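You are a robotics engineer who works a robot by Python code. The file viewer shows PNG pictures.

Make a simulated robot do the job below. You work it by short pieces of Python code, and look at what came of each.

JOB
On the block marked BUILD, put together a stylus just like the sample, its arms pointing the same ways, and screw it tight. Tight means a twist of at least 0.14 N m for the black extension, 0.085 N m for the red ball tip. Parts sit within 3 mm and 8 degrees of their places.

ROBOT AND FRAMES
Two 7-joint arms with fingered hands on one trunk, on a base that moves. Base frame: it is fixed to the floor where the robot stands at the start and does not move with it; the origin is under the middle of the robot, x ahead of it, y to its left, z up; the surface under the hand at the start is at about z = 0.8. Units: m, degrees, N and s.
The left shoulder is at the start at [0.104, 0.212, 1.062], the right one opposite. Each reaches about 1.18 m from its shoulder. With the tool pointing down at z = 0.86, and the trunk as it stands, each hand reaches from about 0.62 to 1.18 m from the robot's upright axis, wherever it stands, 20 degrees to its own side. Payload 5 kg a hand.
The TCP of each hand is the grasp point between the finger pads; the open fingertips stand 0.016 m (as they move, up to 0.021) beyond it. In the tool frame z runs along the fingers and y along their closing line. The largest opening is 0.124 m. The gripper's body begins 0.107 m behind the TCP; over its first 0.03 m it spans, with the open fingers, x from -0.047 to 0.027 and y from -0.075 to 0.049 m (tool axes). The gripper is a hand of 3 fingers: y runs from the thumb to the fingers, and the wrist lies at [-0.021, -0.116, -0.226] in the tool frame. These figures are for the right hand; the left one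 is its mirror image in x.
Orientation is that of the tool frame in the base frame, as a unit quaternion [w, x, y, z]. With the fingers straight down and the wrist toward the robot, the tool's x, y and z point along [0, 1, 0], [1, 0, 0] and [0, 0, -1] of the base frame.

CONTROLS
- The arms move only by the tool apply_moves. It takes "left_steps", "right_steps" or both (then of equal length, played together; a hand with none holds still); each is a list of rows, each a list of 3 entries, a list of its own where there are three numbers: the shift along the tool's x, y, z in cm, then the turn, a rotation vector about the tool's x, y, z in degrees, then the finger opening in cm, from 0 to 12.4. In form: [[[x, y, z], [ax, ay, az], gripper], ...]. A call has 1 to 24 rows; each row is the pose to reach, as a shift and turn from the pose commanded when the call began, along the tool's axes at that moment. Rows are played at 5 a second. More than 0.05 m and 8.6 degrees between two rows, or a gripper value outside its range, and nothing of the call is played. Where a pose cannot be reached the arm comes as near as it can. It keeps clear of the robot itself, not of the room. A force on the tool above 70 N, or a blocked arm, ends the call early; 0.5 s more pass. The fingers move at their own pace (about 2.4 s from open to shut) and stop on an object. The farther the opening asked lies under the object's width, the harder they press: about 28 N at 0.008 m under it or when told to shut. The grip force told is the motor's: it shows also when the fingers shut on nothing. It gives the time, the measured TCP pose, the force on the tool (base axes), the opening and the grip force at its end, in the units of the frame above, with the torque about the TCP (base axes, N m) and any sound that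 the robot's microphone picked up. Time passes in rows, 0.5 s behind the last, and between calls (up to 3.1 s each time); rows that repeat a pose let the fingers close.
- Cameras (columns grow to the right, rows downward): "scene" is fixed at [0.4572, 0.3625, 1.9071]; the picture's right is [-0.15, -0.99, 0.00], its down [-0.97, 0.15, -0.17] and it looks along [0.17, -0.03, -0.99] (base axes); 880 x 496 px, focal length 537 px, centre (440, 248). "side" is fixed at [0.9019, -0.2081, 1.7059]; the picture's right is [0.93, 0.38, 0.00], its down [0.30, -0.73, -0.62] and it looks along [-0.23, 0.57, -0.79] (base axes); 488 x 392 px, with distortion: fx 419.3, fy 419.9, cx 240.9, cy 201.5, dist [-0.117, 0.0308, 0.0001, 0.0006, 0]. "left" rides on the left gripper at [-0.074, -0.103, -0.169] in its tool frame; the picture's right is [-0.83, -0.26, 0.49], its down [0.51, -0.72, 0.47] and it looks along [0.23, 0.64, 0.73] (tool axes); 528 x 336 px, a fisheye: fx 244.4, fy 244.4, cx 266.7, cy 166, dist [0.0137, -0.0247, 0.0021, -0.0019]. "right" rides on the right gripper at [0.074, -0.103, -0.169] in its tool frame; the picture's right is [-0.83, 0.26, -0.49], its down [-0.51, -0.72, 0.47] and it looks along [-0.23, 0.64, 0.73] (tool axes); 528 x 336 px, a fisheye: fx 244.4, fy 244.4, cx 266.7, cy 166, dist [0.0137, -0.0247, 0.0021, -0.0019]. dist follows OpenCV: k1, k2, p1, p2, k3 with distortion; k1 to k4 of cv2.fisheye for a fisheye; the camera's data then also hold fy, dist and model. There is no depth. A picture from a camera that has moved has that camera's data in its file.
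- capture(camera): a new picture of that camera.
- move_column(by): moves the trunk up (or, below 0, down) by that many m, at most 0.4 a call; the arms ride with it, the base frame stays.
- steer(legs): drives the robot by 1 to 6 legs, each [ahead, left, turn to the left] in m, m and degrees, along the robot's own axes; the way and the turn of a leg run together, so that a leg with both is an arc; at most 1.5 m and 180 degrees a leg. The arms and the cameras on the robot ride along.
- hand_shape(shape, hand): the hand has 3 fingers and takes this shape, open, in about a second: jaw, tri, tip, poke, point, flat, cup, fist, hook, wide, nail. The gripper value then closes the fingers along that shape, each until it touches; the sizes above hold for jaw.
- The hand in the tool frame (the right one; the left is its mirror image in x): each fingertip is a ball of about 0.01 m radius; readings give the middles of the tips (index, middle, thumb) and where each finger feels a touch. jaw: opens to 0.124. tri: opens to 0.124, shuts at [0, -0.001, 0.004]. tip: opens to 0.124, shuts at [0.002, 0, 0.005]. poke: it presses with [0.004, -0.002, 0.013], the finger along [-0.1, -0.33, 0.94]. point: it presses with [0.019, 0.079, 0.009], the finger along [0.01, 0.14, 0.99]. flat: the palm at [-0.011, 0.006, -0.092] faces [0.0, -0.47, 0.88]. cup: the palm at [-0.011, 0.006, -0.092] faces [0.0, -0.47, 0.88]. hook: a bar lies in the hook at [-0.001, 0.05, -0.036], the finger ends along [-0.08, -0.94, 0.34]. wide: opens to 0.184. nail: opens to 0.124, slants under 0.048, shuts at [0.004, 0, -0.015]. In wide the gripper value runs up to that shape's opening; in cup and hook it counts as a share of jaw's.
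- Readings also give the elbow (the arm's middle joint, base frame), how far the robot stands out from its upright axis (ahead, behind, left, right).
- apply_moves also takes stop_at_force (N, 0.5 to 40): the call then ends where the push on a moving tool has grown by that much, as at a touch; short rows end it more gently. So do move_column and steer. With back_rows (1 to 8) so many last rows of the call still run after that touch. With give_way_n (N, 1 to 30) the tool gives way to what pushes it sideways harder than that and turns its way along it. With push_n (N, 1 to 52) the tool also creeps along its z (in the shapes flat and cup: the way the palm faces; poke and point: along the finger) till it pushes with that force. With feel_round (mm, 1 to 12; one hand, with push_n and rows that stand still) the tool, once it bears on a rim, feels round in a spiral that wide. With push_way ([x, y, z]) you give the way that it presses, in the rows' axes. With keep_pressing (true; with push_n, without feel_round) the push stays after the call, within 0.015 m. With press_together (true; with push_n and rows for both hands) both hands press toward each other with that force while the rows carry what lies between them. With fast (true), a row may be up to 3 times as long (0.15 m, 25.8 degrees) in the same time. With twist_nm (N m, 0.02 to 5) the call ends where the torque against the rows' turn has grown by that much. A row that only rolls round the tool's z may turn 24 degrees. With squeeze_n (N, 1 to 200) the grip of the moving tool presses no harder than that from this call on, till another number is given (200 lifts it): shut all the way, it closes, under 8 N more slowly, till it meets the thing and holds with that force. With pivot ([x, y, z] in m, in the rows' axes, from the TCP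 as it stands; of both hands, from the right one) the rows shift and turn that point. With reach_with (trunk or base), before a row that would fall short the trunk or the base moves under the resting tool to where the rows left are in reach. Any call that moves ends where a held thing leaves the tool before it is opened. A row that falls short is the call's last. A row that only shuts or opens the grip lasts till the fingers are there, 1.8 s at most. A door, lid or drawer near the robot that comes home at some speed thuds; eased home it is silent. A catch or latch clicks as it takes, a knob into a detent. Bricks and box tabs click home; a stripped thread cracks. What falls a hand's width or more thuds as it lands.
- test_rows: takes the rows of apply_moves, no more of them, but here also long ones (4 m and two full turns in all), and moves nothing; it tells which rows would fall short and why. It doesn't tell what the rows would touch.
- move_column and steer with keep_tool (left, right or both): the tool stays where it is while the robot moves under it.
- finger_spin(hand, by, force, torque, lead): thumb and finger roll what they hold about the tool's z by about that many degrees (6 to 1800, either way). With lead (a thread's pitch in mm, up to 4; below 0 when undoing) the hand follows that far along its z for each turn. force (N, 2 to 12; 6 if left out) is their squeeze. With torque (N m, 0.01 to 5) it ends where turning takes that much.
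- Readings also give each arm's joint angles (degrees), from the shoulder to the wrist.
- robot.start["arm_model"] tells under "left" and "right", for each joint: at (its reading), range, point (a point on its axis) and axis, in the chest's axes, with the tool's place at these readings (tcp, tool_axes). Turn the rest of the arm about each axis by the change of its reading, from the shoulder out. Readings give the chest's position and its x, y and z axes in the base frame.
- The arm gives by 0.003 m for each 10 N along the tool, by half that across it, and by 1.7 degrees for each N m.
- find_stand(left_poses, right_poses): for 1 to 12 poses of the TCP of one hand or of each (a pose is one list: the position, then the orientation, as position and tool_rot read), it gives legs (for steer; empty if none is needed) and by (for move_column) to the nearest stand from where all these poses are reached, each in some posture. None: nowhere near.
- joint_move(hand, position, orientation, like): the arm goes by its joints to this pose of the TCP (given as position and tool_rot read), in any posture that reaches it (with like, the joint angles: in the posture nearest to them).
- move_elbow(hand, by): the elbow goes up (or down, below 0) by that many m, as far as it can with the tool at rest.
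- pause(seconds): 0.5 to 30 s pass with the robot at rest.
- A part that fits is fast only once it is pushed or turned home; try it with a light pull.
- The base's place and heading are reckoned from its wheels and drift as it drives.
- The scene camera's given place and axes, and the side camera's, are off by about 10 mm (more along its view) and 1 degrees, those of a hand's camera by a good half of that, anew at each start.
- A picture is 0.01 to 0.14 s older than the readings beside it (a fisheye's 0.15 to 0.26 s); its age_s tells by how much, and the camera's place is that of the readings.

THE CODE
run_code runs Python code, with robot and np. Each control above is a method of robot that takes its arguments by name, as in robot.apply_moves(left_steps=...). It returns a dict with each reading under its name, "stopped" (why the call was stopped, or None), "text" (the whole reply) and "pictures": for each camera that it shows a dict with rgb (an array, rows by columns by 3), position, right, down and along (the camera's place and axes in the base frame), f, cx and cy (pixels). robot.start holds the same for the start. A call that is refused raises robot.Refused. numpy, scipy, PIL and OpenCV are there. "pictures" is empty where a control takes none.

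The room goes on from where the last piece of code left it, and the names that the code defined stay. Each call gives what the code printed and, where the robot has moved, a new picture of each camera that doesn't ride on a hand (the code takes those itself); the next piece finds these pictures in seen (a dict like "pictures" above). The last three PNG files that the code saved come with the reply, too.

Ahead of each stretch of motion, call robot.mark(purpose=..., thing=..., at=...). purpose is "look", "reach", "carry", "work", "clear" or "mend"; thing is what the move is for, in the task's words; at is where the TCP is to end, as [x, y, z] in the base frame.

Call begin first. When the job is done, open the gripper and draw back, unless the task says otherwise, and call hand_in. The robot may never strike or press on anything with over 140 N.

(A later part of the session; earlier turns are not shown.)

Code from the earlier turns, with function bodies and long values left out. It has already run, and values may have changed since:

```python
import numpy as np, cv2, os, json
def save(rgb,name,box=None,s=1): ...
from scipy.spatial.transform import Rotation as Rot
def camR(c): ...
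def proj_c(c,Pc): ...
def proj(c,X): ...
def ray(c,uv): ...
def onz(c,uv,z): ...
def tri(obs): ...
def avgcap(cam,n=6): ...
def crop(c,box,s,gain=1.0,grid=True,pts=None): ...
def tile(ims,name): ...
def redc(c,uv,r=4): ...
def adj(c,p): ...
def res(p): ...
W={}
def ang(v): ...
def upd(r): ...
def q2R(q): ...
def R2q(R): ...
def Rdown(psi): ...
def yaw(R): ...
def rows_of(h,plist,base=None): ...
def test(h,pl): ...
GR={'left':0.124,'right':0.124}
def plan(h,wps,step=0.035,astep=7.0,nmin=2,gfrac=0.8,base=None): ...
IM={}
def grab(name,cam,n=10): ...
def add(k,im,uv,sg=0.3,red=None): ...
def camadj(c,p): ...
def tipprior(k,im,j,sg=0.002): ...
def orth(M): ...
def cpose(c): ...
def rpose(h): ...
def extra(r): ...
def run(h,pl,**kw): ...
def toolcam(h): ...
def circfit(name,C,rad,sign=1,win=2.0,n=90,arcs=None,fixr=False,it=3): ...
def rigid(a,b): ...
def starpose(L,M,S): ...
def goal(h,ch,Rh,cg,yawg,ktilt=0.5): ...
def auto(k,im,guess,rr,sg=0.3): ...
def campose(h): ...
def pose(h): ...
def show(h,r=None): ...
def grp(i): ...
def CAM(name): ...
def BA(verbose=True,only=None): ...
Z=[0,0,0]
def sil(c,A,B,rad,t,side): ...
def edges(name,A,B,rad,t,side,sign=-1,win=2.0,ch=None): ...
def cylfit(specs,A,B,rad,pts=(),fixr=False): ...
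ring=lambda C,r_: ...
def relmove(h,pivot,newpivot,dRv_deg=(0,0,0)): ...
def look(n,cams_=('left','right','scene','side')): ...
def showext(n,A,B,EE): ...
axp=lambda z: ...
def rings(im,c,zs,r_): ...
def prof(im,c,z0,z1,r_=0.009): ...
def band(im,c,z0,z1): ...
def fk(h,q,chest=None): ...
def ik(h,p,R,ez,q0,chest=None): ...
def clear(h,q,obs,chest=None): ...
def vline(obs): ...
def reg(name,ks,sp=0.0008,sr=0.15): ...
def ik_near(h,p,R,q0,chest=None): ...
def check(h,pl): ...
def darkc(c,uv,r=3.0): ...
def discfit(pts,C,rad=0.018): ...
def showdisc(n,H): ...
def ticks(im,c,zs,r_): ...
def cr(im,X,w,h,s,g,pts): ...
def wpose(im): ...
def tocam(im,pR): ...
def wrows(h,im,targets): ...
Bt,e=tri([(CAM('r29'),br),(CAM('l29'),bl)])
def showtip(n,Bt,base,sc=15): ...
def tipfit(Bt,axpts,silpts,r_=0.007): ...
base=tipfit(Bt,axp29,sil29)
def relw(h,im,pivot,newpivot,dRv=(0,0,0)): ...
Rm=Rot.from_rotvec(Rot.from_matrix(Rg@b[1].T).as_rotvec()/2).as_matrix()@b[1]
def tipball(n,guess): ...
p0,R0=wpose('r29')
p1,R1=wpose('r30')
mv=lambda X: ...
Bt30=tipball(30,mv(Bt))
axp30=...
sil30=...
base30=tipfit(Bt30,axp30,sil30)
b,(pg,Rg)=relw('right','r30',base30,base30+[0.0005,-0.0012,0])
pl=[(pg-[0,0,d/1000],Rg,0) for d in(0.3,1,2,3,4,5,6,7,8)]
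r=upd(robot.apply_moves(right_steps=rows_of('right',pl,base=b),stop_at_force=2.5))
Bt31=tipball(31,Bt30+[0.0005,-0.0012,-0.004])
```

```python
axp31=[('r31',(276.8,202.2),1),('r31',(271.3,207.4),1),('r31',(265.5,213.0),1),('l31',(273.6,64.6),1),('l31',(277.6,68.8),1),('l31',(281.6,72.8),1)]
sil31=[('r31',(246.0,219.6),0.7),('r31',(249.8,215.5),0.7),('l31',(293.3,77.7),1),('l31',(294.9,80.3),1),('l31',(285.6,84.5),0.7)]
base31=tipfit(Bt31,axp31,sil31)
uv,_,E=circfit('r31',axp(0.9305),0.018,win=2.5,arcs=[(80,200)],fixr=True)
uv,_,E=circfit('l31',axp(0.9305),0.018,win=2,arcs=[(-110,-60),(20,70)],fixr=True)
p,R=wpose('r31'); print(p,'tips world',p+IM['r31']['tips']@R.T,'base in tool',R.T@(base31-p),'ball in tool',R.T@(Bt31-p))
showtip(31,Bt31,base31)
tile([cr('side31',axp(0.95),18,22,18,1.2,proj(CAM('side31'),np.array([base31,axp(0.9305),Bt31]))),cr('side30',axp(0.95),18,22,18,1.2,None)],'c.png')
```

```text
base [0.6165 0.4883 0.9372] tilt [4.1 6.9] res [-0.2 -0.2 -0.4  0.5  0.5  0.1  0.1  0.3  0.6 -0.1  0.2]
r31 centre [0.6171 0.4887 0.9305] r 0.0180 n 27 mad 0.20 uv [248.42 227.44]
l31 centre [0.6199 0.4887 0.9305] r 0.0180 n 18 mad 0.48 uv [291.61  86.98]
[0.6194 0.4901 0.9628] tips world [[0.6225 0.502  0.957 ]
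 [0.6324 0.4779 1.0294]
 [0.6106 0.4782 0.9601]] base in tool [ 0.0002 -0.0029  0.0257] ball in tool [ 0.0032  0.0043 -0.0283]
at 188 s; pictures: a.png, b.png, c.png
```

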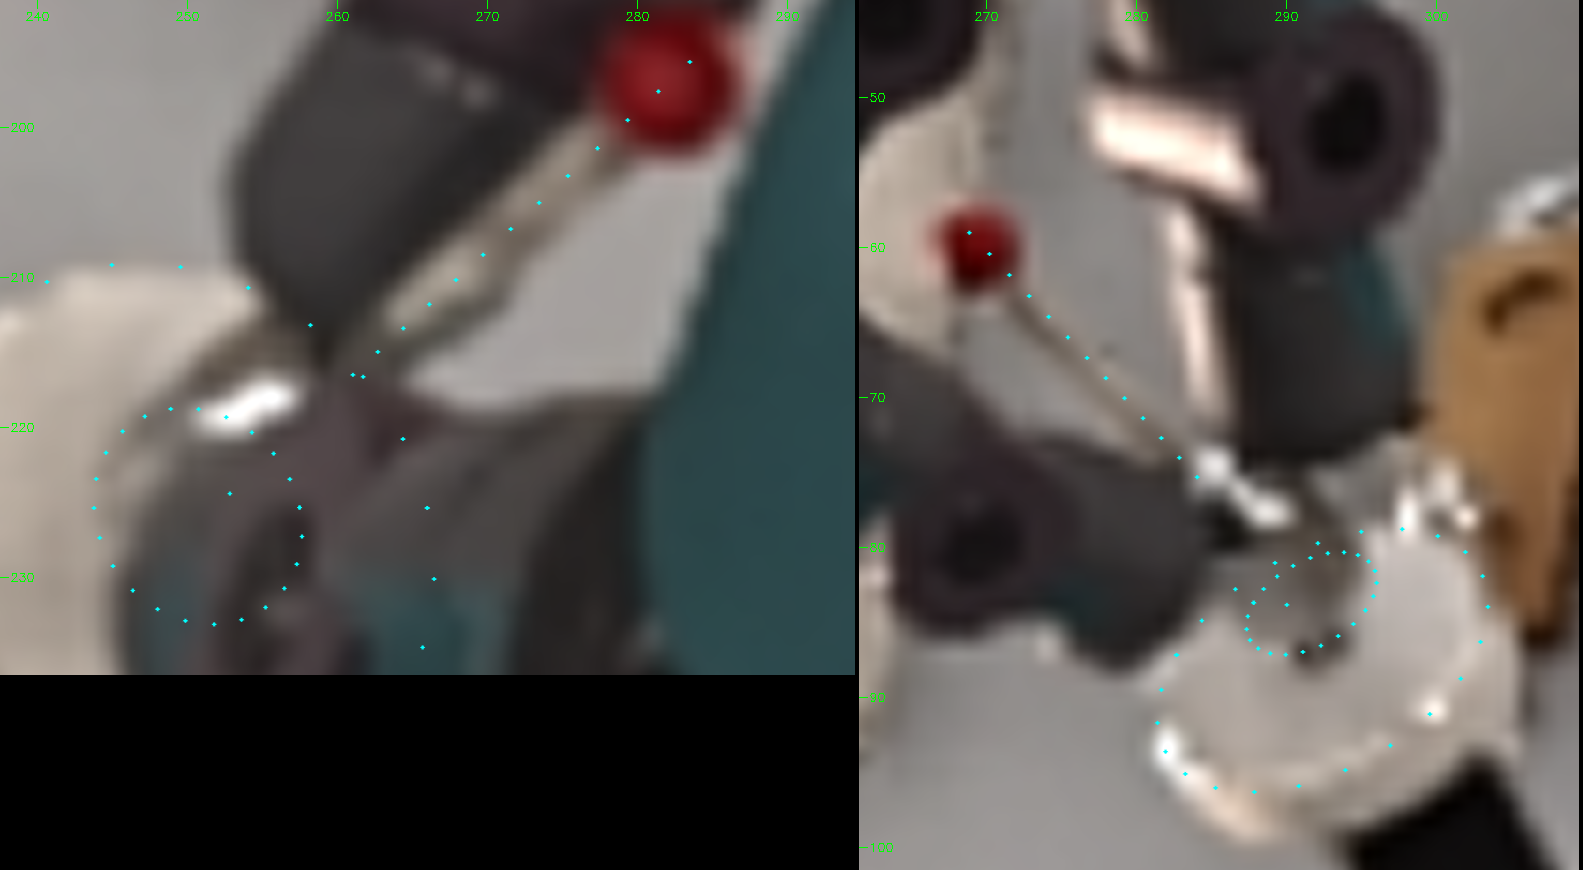

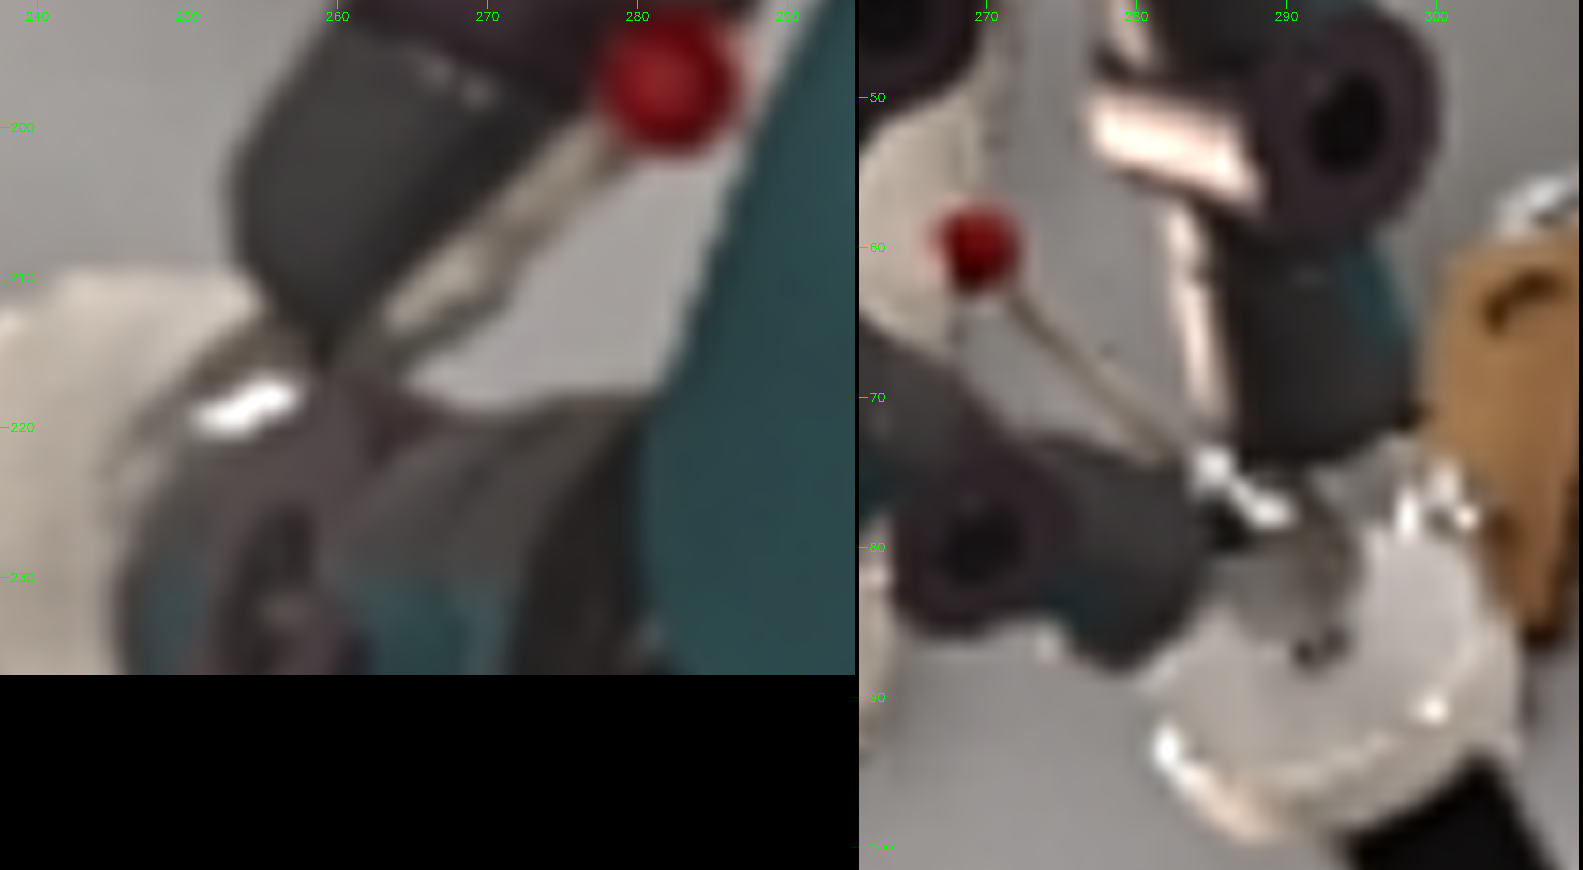

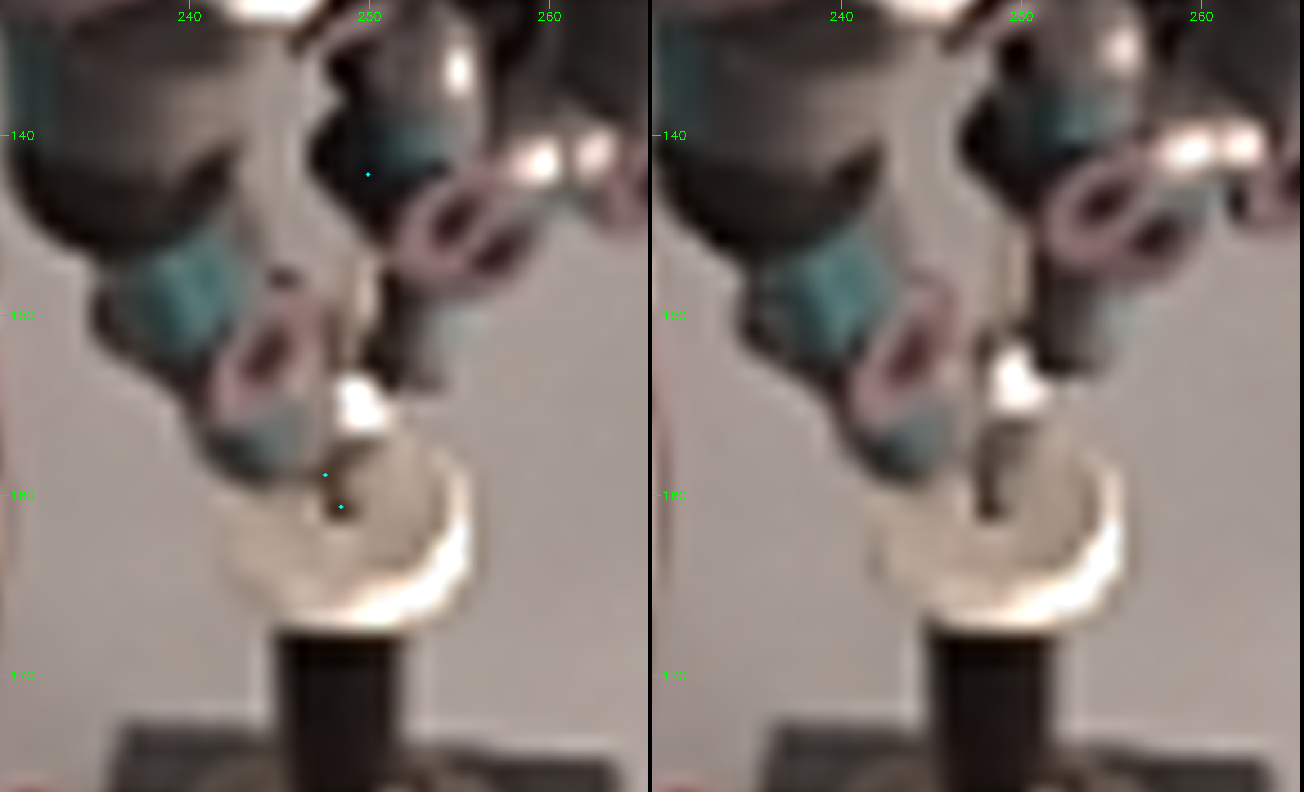

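```python
robot.mark(purpose='mend',thing='red ball tip',at=[0.619,0.487,0.961])
u=(Bt31-base31)/np.linalg.norm(Bt31-base31); axv=np.cross(u,[0,0,1.]); rv=np.degrees(axv/np.linalg.norm(axv)*np.arcsin(np.linalg.norm(axv)))*0.9; print(rv)
pl=[]
for f in(0.15,0.35,0.6,0.85,1,1):
    b,(pg,Rg)=relw('right','r31',base31,base31+f*np.array([0.0011,0.0007,0]),rv*f); pl.append((pg,Rg,0))
r=upd(robot.apply_moves(right_steps=rows_of('right',pl,base=b),push_n=2.5)); show('right'); extra(r)
def tiplook(n,guess):
    look(n,('left','right','side'))
    for _ in range(2):
        reg('r%d'%n,['bL2','bM2','bS2','saM','saS','saT','saL'],0.002,0.25); reg('l%d'%n,['bL2','bM2','bS2'],0.002,0.25)
    X=tipball(n,guess); showtip(n,X,np.r_[0.6183,0.4893,X[2]-0.054]); return X
Bt32=tiplook(32,np.array([0.6185,0.4897,0.991]))
```

```text
[ 6.1347 -3.6453  0.    ]
right t 189.8 p [0.6179 0.4883 0.9625] read-cam [-0.2 -0.2 -2.7] yaw 59.90 tilt [0.79 7.16] F [0.2, 1.8, 3.6] M [0.02, 0.06, -0.01] w 0.0006 gf 6.3 stopped None
  tips [[0.0031, 0.009, 0.0049], [-0.0132, -0.0032, -0.0701], [-0.0002, -0.0095, 0.0026]] joints [134.5, 23.8, -83.0, 120.6, 73.9, -59.8, 45.1] elbow [0.604, -0.0892, 1.1269]
  > right_touch: [[0.0008, 0.0022, 0.0053], -, [0.0005, -0.0029, 0.0066]]
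r32 reg world [ 1.3  0.5 -0.7] [-0.    0.1  -0.03] res 1.8
l32 reg world [ 0.1 -1.   0.9] [0.1  0.18 0.5 ] res 1.2
r32 reg world [ 1.3  0.5 -0.7] [-0.    0.1  -0.03] res 1.8
l32 reg world [ 0.1 -1.   0.9] [0.1  0.18 0.5 ] res 1.2
ball [0.6182 0.4892 0.9877] [[-0.1, 0.0], [-0.0, -0.0]] (np.float64(280.4), np.float64(200.66)) (np.float64(273.92), np.float64(58.87)) [-0.5429 -0.0695 65.0195]
at 190 s; pictures: scene, side, a.png, b.png
```

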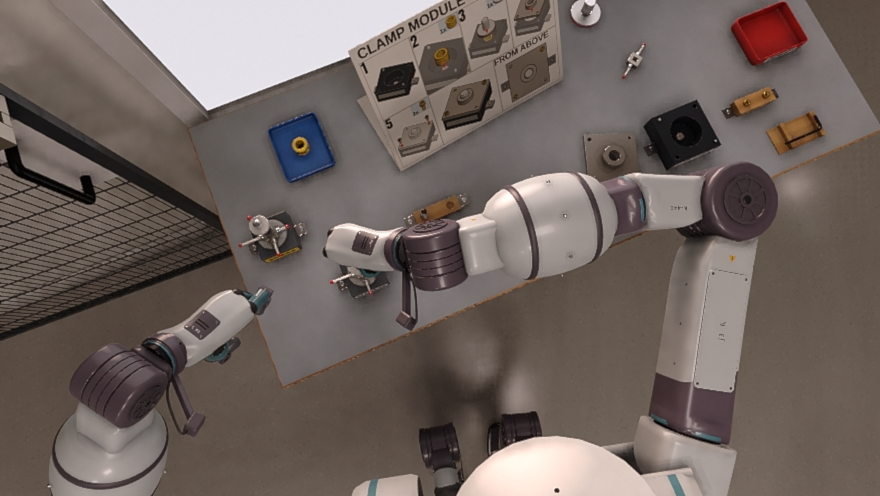

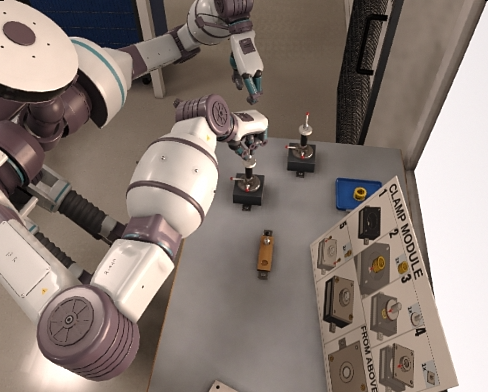

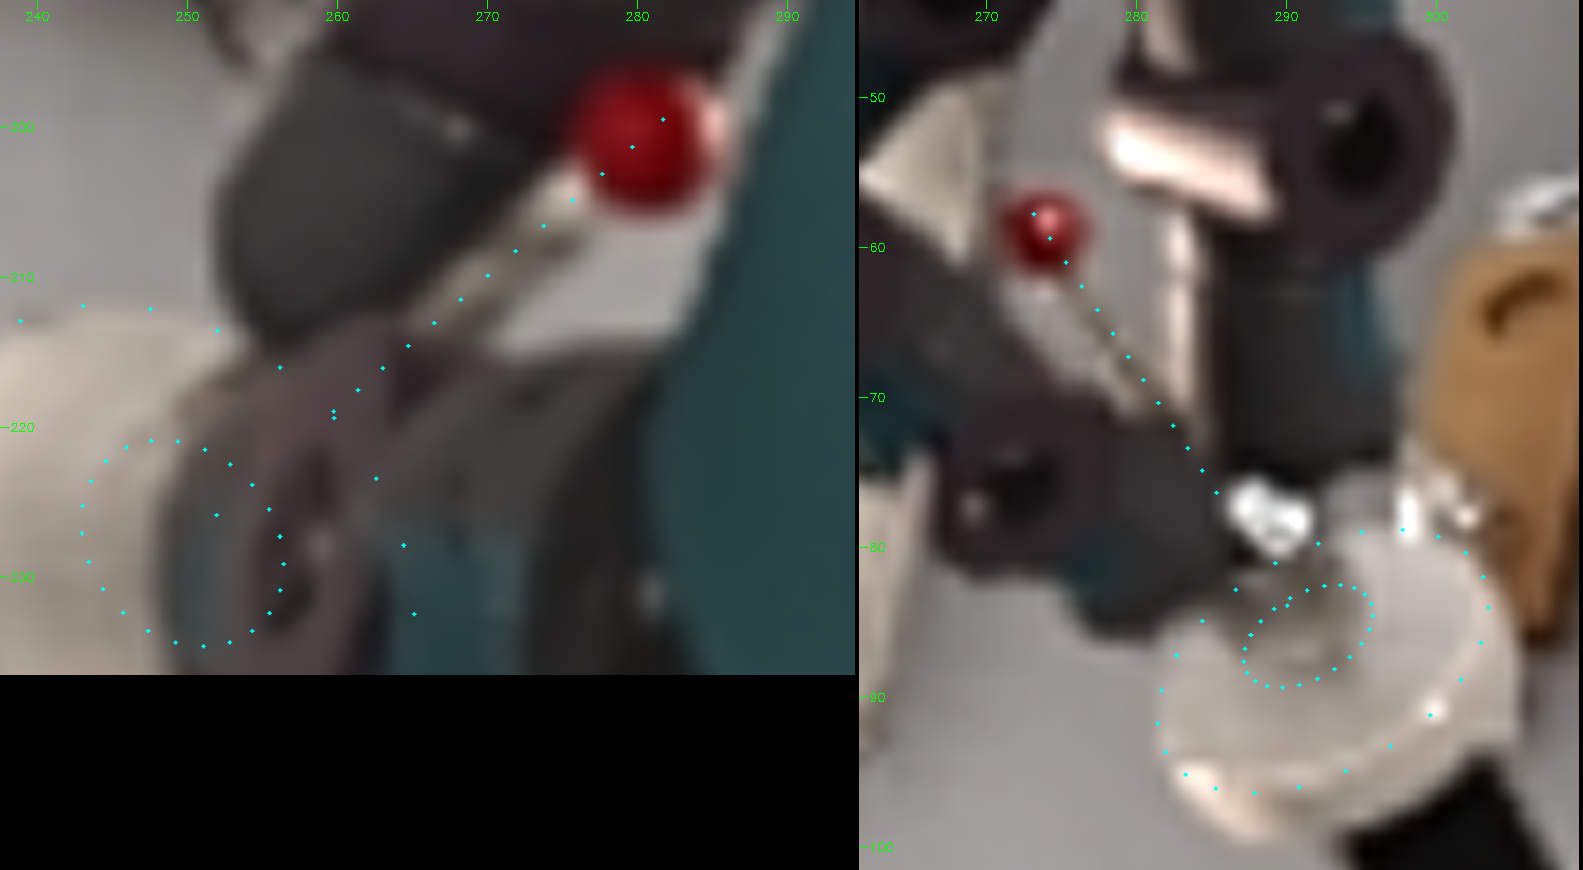

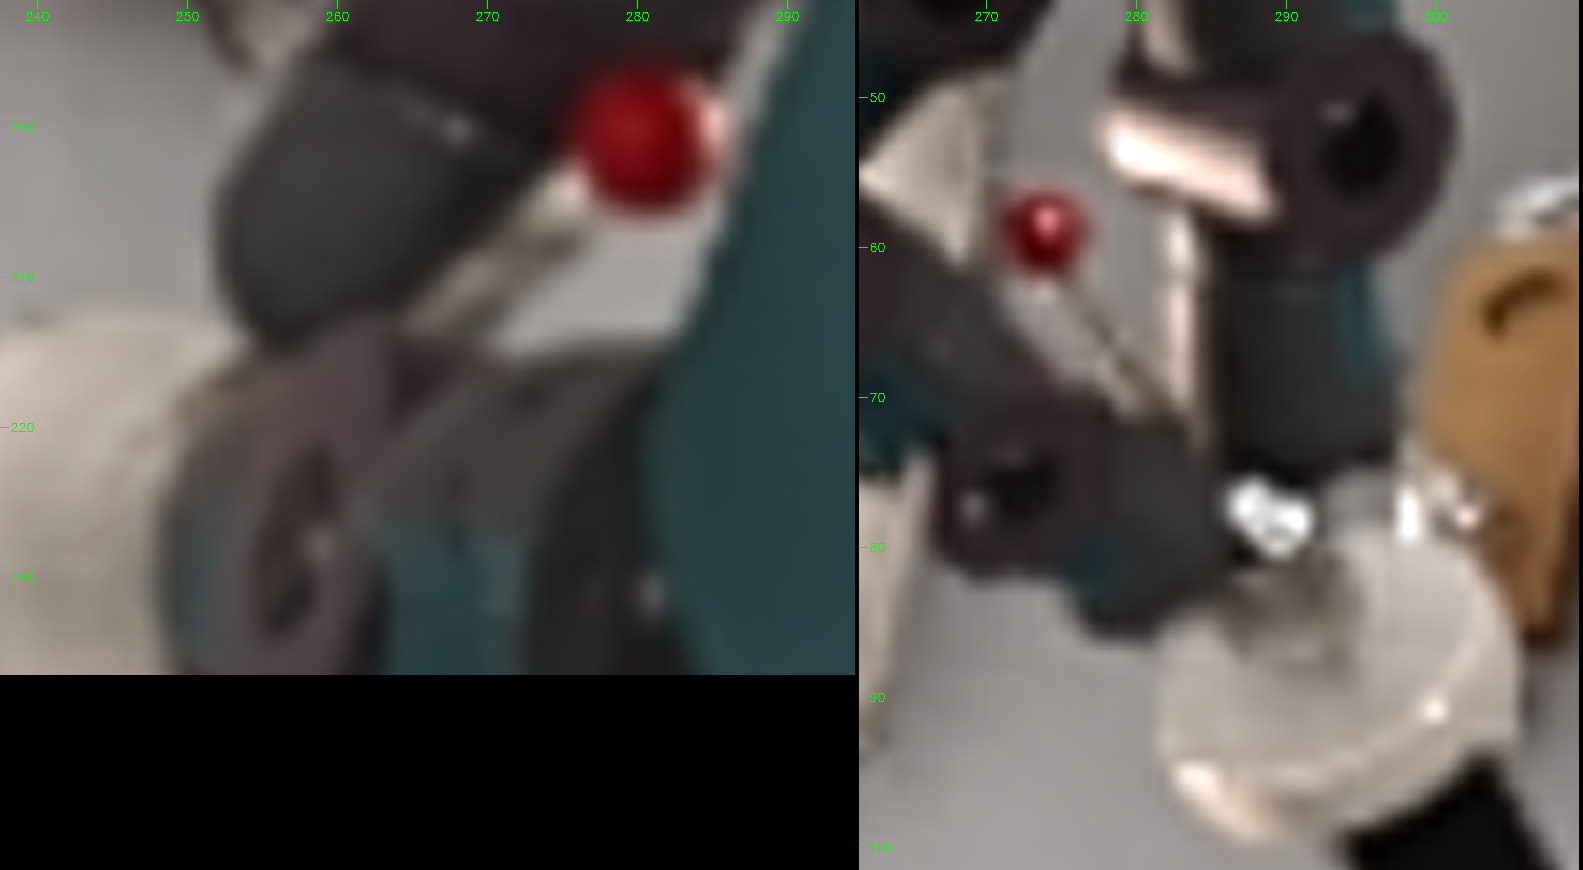

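```python
b=wpose('r32'); Rs_=Rdown(60)@Rot.from_rotvec([0,np.radians(2),0]).as_matrix()@Rot.from_rotvec([np.radians(-3),0,0]).as_matrix()
g=np.array([0.6183,0.4893,0.945])-Rs_@np.array([0.0015,-0.0005,0.005]); print(b[0],g)
robot.mark(purpose='mend',thing='red ball tip',at=g.tolist())
GR['right']=0.022
pl=[(b[0],b[1],0.022)]+plan('right',[(g,Rs_,0.022)],step=0.004,astep=1.5,base=b); print(len(pl))
r=upd(robot.apply_moves(right_steps=rows_of('right',pl[:1],base=b)+rows_of('right',pl[1:],base=b))); show('right'); extra(r)
Bt33=tiplook(33,Bt32); p,R=wpose('r33'); print(p,'ball in tool',R.T@(Bt33-p),'axis at pinch',R.T@(np.r_[Bt33[:2],p[2]-0.005]-p))
```

```text
[0.6191 0.4889 0.9629] [0.6199 0.4887 0.95  ]
6
right t 192.4 p [0.6186 0.4871 0.9486] read-cam [-1.2  1.6  1.4] yaw 60.06 tilt [-0.44  3.82] F [-0.2, -0.3, -0.7] M [0.01, 0.01, 0.04] w 0.0235 gf 0.0 stopped None
  tips [[0.0027, 0.021, 0.006], [-0.0126, -0.0047, -0.0571], [-0.0002, -0.0217, 0.003]] joints [134.7, 22.4, -84.1, 119.2, 75.7, -61.8, 43.8] elbow [0.6065, -0.0795, 1.1267]
r33 reg world [0.2 0.9 0.8] [ 0.31 -0.31 -0.09] res 1.7
l33 reg world [ 0.  -1.4  1.4] [0.16 0.22 0.55] res 1.1
r33 reg world [0.2 0.9 0.8] [ 0.31 -0.31 -0.09] res 1.7
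l33 reg world [ 0.  -1.4  1.4] [0.16 0.22 0.55] res 1.1
ball [0.6182 0.4895 0.9874] [[0.0, -0.0], [0.0, 0.0]] (np.float64(288.05), np.float64(193.1)) (np.float64(273.92), np.float64(59.21)) [-0.5617  0.2255 64.766 ]
[0.6204 0.4879 0.9496] ball in tool [ 0.0041  0.0026 -0.0376] axis at pinch [ 0.0025 -0.      0.0051]
at 192 s; pictures: scene, side, a.png, b.png
```

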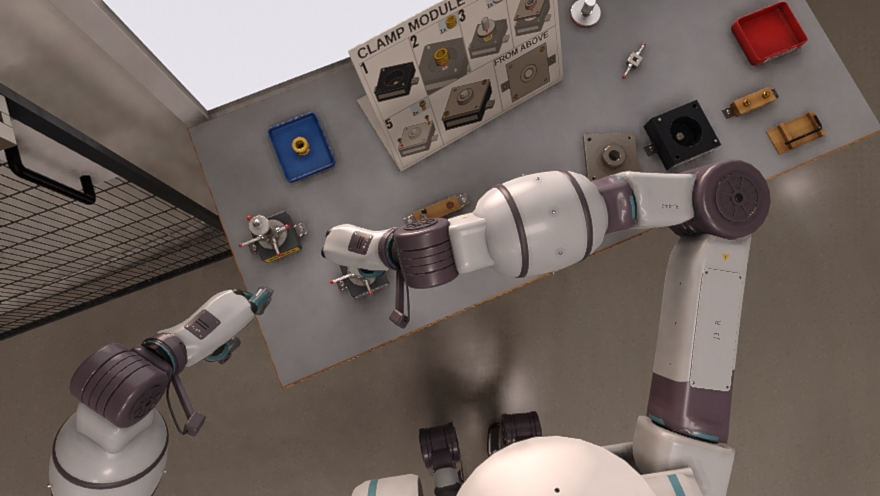

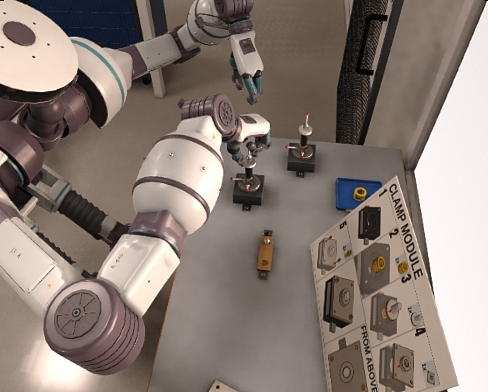

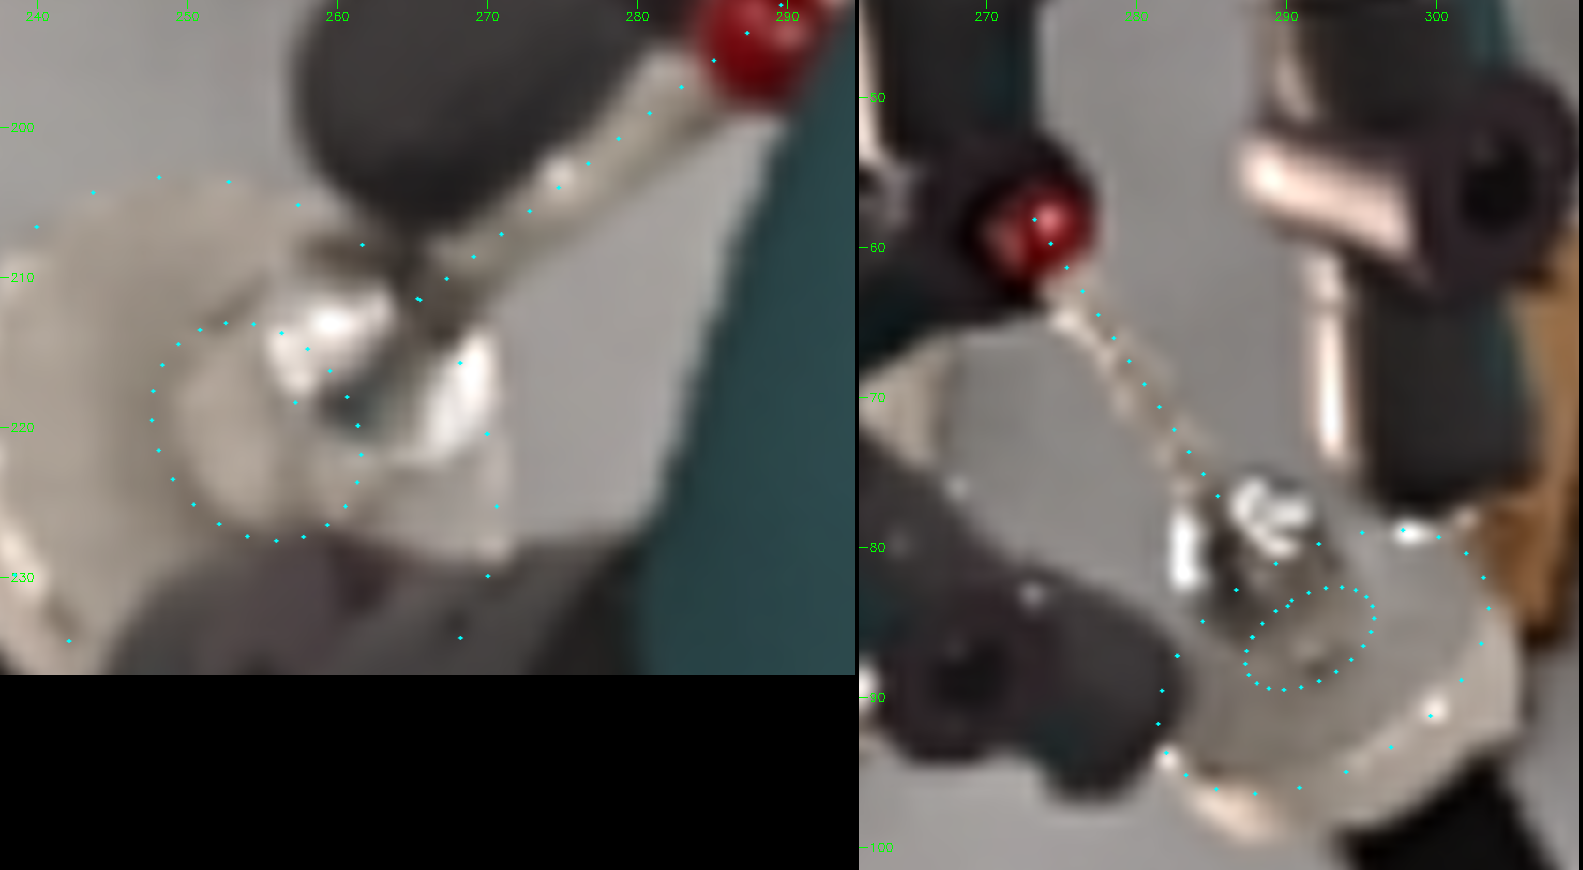

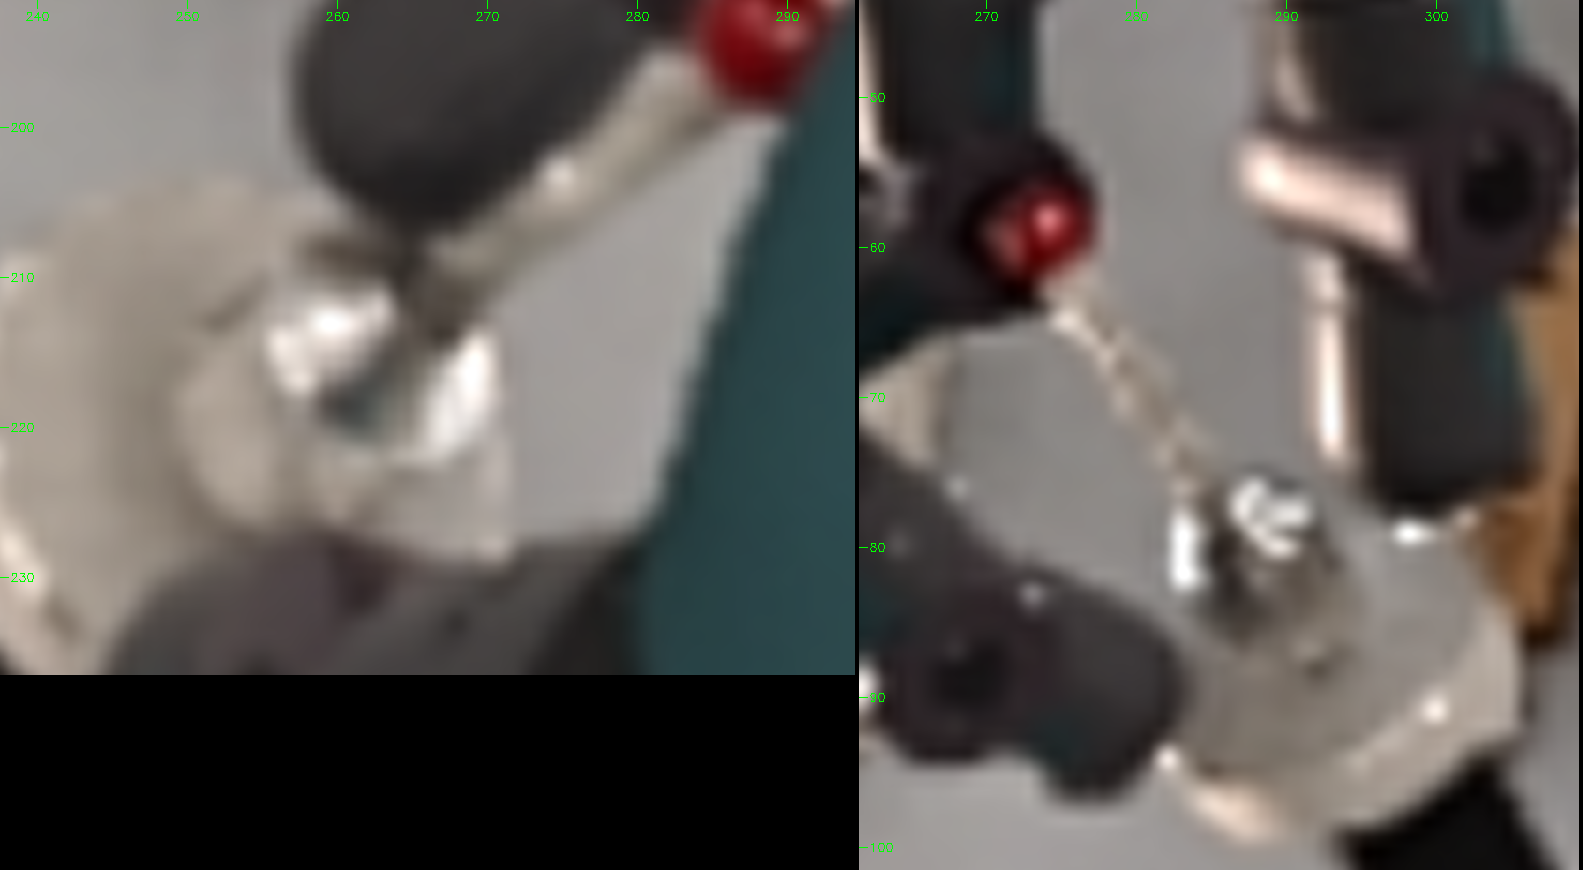

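```python
robot.mark(purpose='work',thing='red ball tip',at=[0.619,0.488,0.949])
r=upd(robot.apply_moves(right_steps=[[[0.04,0,0],Z,1.8]],squeeze_n=200)); show('right'); extra(r)
r=upd(robot.finger_spin(hand='right',by=1440,lead=0.1,torque=0.125,force=6)); show('right'); extra(r)
Bt34=tiplook(34,Bt33-[0,0,0.003]); print(W['saT'])
```

```text
right t 193.7 p [0.6182 0.487  0.9486] read-cam [0.2 0.7 1.3] yaw 60.08 tilt [-0.45  3.84] F [0.1, -0.4, 0.7] M [0.01, -0.03, 0.0] w 0.0175 gf 0.0 stopped None
  tips [[0.0012, 0.0201, 0.0044], [-0.0134, -0.0039, -0.0562], [-0.0005, -0.0215, 0.0035]] joints [134.6, 22.4, -84.1, 119.2, 75.6, -61.8, 43.8] elbow [0.6065, -0.0795, 1.1267]
right t 264.8 p [0.614  0.4951 0.9604] read-cam [ 0.1 -0.2  0.3] yaw 46.01 tilt [-1.52  4.77] F [-3.8, 1.3, 0.1] M [0.0, 0.03, 0.0] w 0.0 gf 9.5 stopped the grip shut on nothing
  tips [[0.0052, -0.0001, 0.0041], [-0.0125, -0.0034, -0.0705], [-0.0003, -0.0109, 0.0037]] joints [133.0, 19.6, -80.9, 120.4, 69.3, -71.8, 60.7] elbow [0.6121, -0.059, 1.1228]
  > left_mean force: [0.03, 0.0, 0.14]
  > right_mean force: [-2.98, 1.13, 1.04]
  > fingers rolled: 1250.0
  > strokes: 23
  > stopped: the grip shut on nothing
r34 reg world [ 1.4  0.2 -0.8] [ 0.03 -0.1  -0.07] res 1.8
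l34 reg world [ 0.1  0.  -0. ] [-0.    0.04  0.24] res 1.8
r34 reg world [ 1.4  0.2 -0.8] [ 0.03 -0.1  -0.07] res 1.8
l34 reg world [ 0.1  0.  -0. ] [-0.    0.04  0.24] res 1.8
ball [0.6157 0.4906 0.9855] [[1.1, -1.0], [0.8, 0.2]] (np.float64(282.78), np.float64(208.21)) (np.float64(274.43), np.float64(60.56)) [-3.0075  1.3413 62.8112]
[0.7179 0.661  0.9845]
at 265 s; pictures: scene, side, a.png, b.png
```

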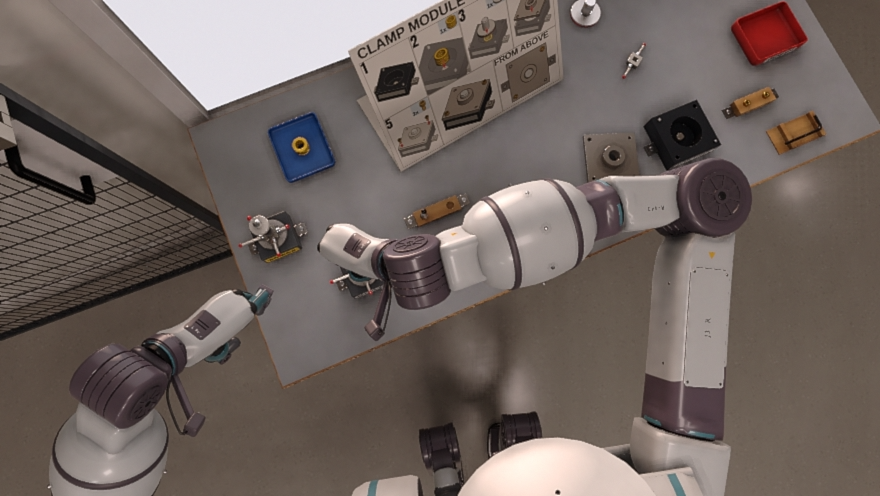

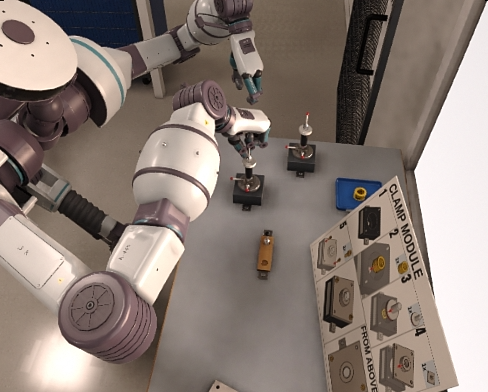

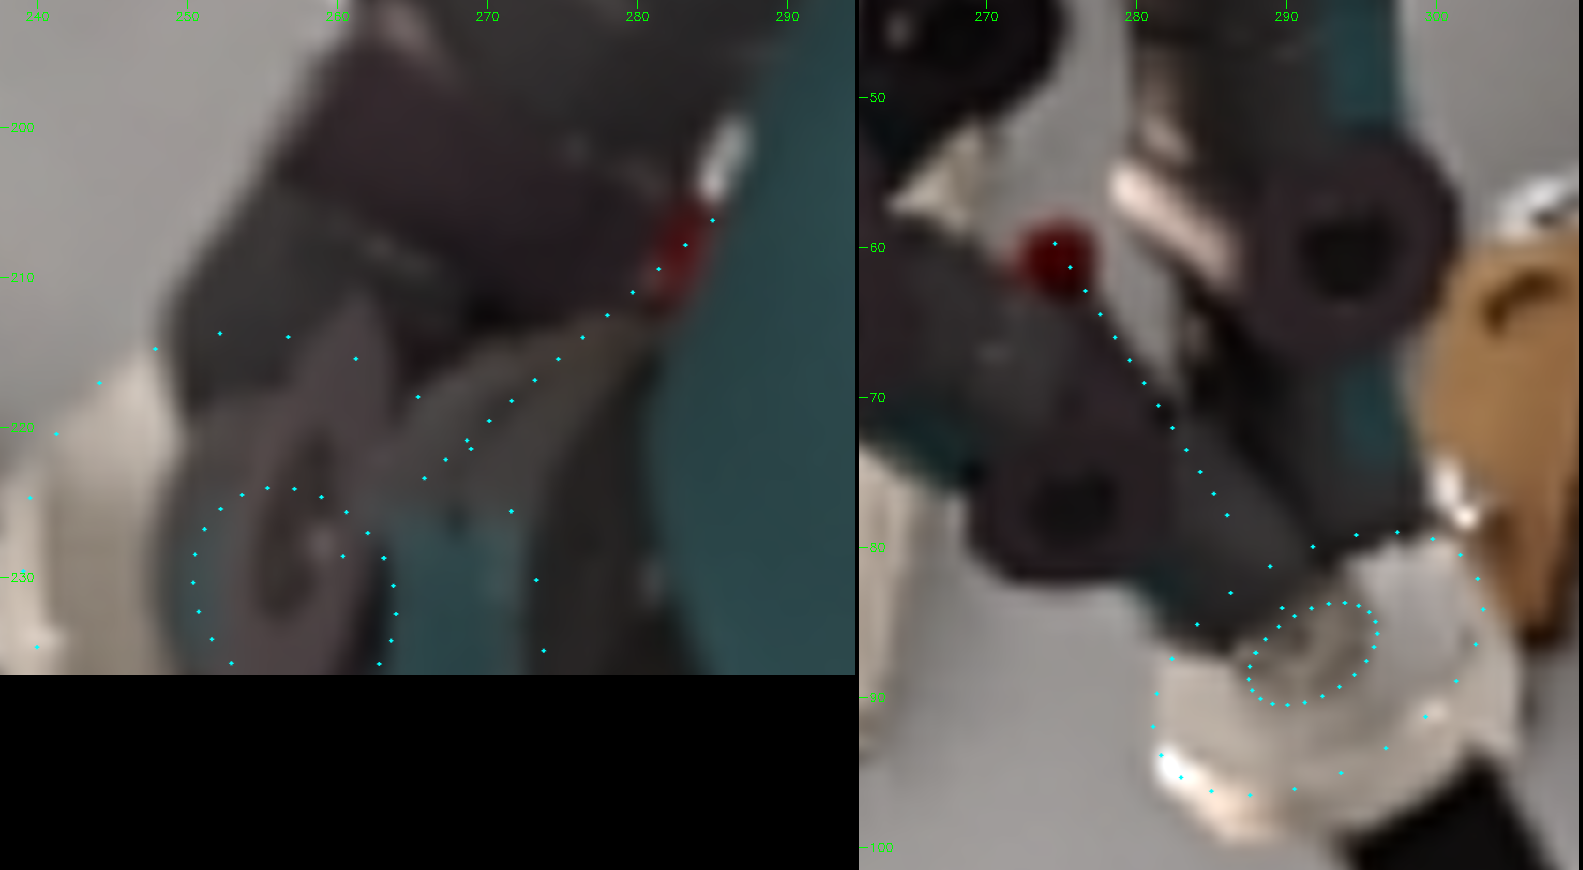

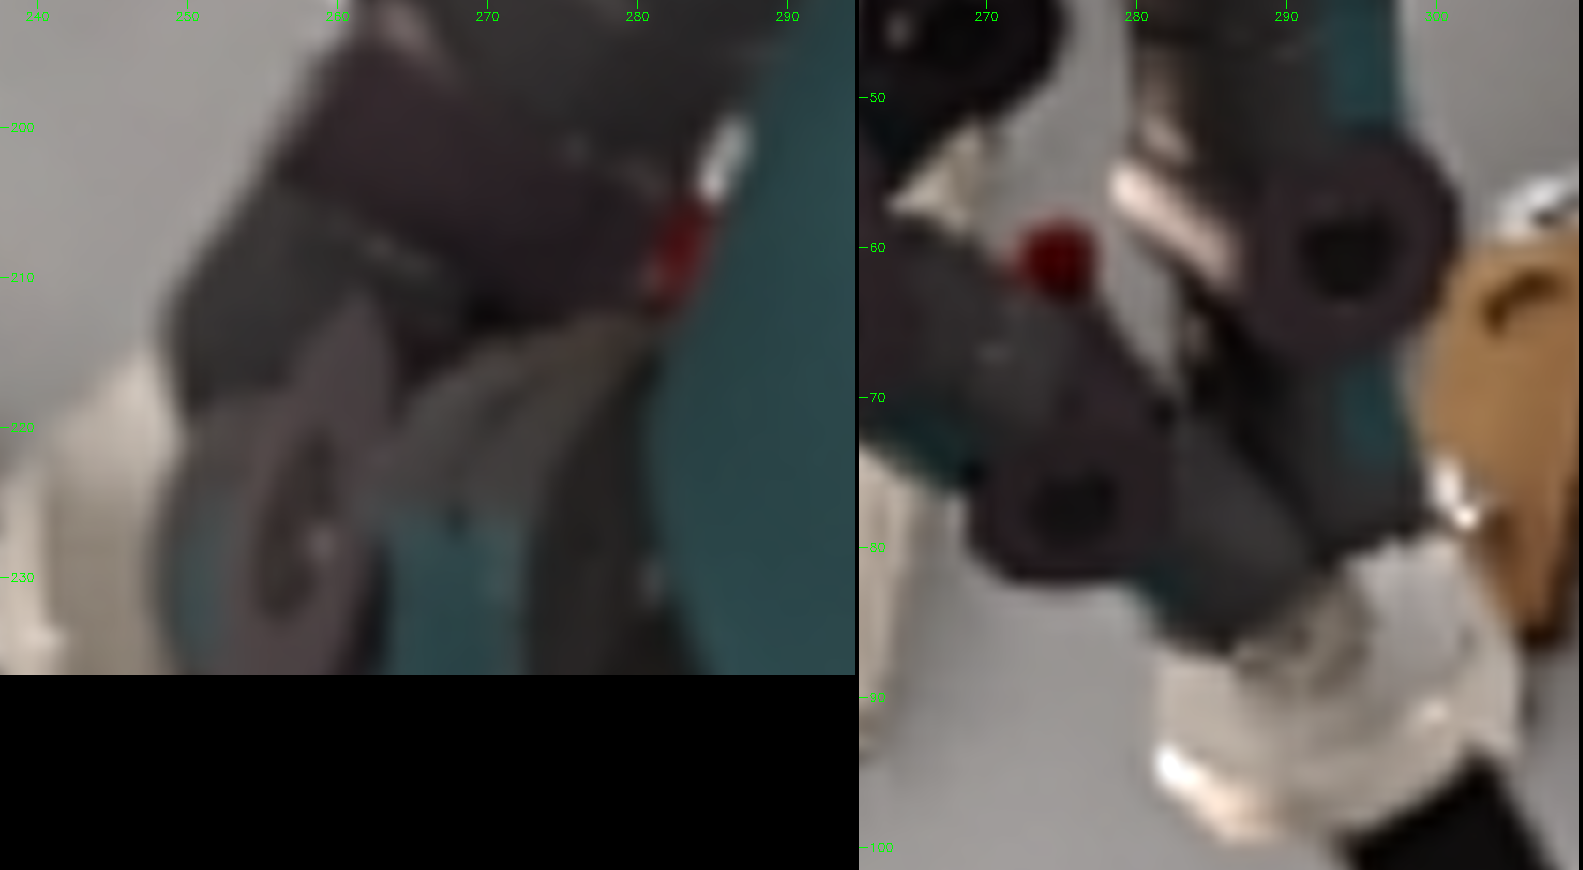

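```python
b=wpose('r34'); AX=np.array([0.6182,0.4893,0.0])
print('axis in tool',b[1].T@(np.r_[AX[:2],0.955]-b[0]),'ball',b[1].T@(np.r_[AX[:2],0.9845]-b[0]))
def Rgrip(psi): return Rdown(psi)@Rot.from_rotvec([0,np.radians(2),0]).as_matrix()@Rot.from_rotvec([np.radians(-4.5),0,0]).as_matrix()
PIN=np.array([0.0016,-0.0003,0.0043])
Rq=Rgrip(65); gz=lambda z:np.r_[AX[:2],z]-Rq@PIN
robot.mark(purpose='mend',thing='red ball tip',at=gz(0.9425).tolist())
up=b[0]+[0,0,0.004]; GR['right']=0.02
pl=[(b[0]+[0,0,0.003],b[1],0.02),(up,b[1],0.02),(up,b[1],0.02)]+plan('right',[(gz(0.9595),Rgrip(56),0.02),(gz(0.9432),Rq,0.02)],step=0.005,astep=4,base=(up,b[1])); print(len(pl))
r=upd(robot.apply_moves(right_steps=rows_of('right',pl,base=b))); show('right'); extra(r)
Bt35=tiplook(35,np.r_[AX[:2],0.9845]); p,R=wpose('r35'); print(p,'ball in tool',R.T@(Bt35-p),'axis at pinch',R.T@(np.r_[Bt35[:2],p[2]-0.0043]-p),'tips',p+IM['r35']['tips']@R.T)
```

```text
axis in tool [-0.0063 -0.0028  0.0041] ball [-0.0041 -0.0015 -0.0253]
11
right t 267.3 p [0.6193 0.4878 0.9486] read-cam [-0.4  1.3 -0.2] yaw 64.87 tilt [0.05 4.67] F [-0.3, -0.3, 0.7] M [0.0, -0.01, -0.01] w 0.0217 gf 0.0 stopped None
  tips [[0.0021, 0.0187, 0.0048], [-0.0138, -0.0043, -0.0566], [-0.0001, -0.0213, 0.003]] joints [129.4, 22.5, -79.8, 118.7, 75.7, -63.1, 36.4] elbow [0.6086, -0.0828, 1.0932]
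r35 reg world [-0.5  2.1  0.2] [ 0.01 -0.16 -0.41] res 4.5
l35 reg world [ 0.  -1.8  2. ] [0.22 0.28 0.62] res 1.1
r35 reg world [-0.5  2.1  0.2] [ 0.01 -0.16 -0.41] res 4.5
l35 reg world [ 0.  -1.8  2. ] [0.22 0.28 0.62] res 1.1
ball [0.6184 0.4892 0.9846] [[1.0, -0.5], [0.6, 0.2]] (np.float64(286.64), np.float64(195.57)) (np.float64(274.45), np.float64(60.45)) [-0.3906 -0.0957 61.9669]
[0.62   0.4885 0.9492] ball in tool [ 0.0029  0.0026 -0.0352] axis at pinch [ 0.0016 -0.0004  0.0043] tips [[0.6261 0.5066 0.9459]
 [0.6303 0.4741 1.0049]
 [0.6109 0.4695 0.9446]]
at 267 s; pictures: scene, side, a.png, b.png
```

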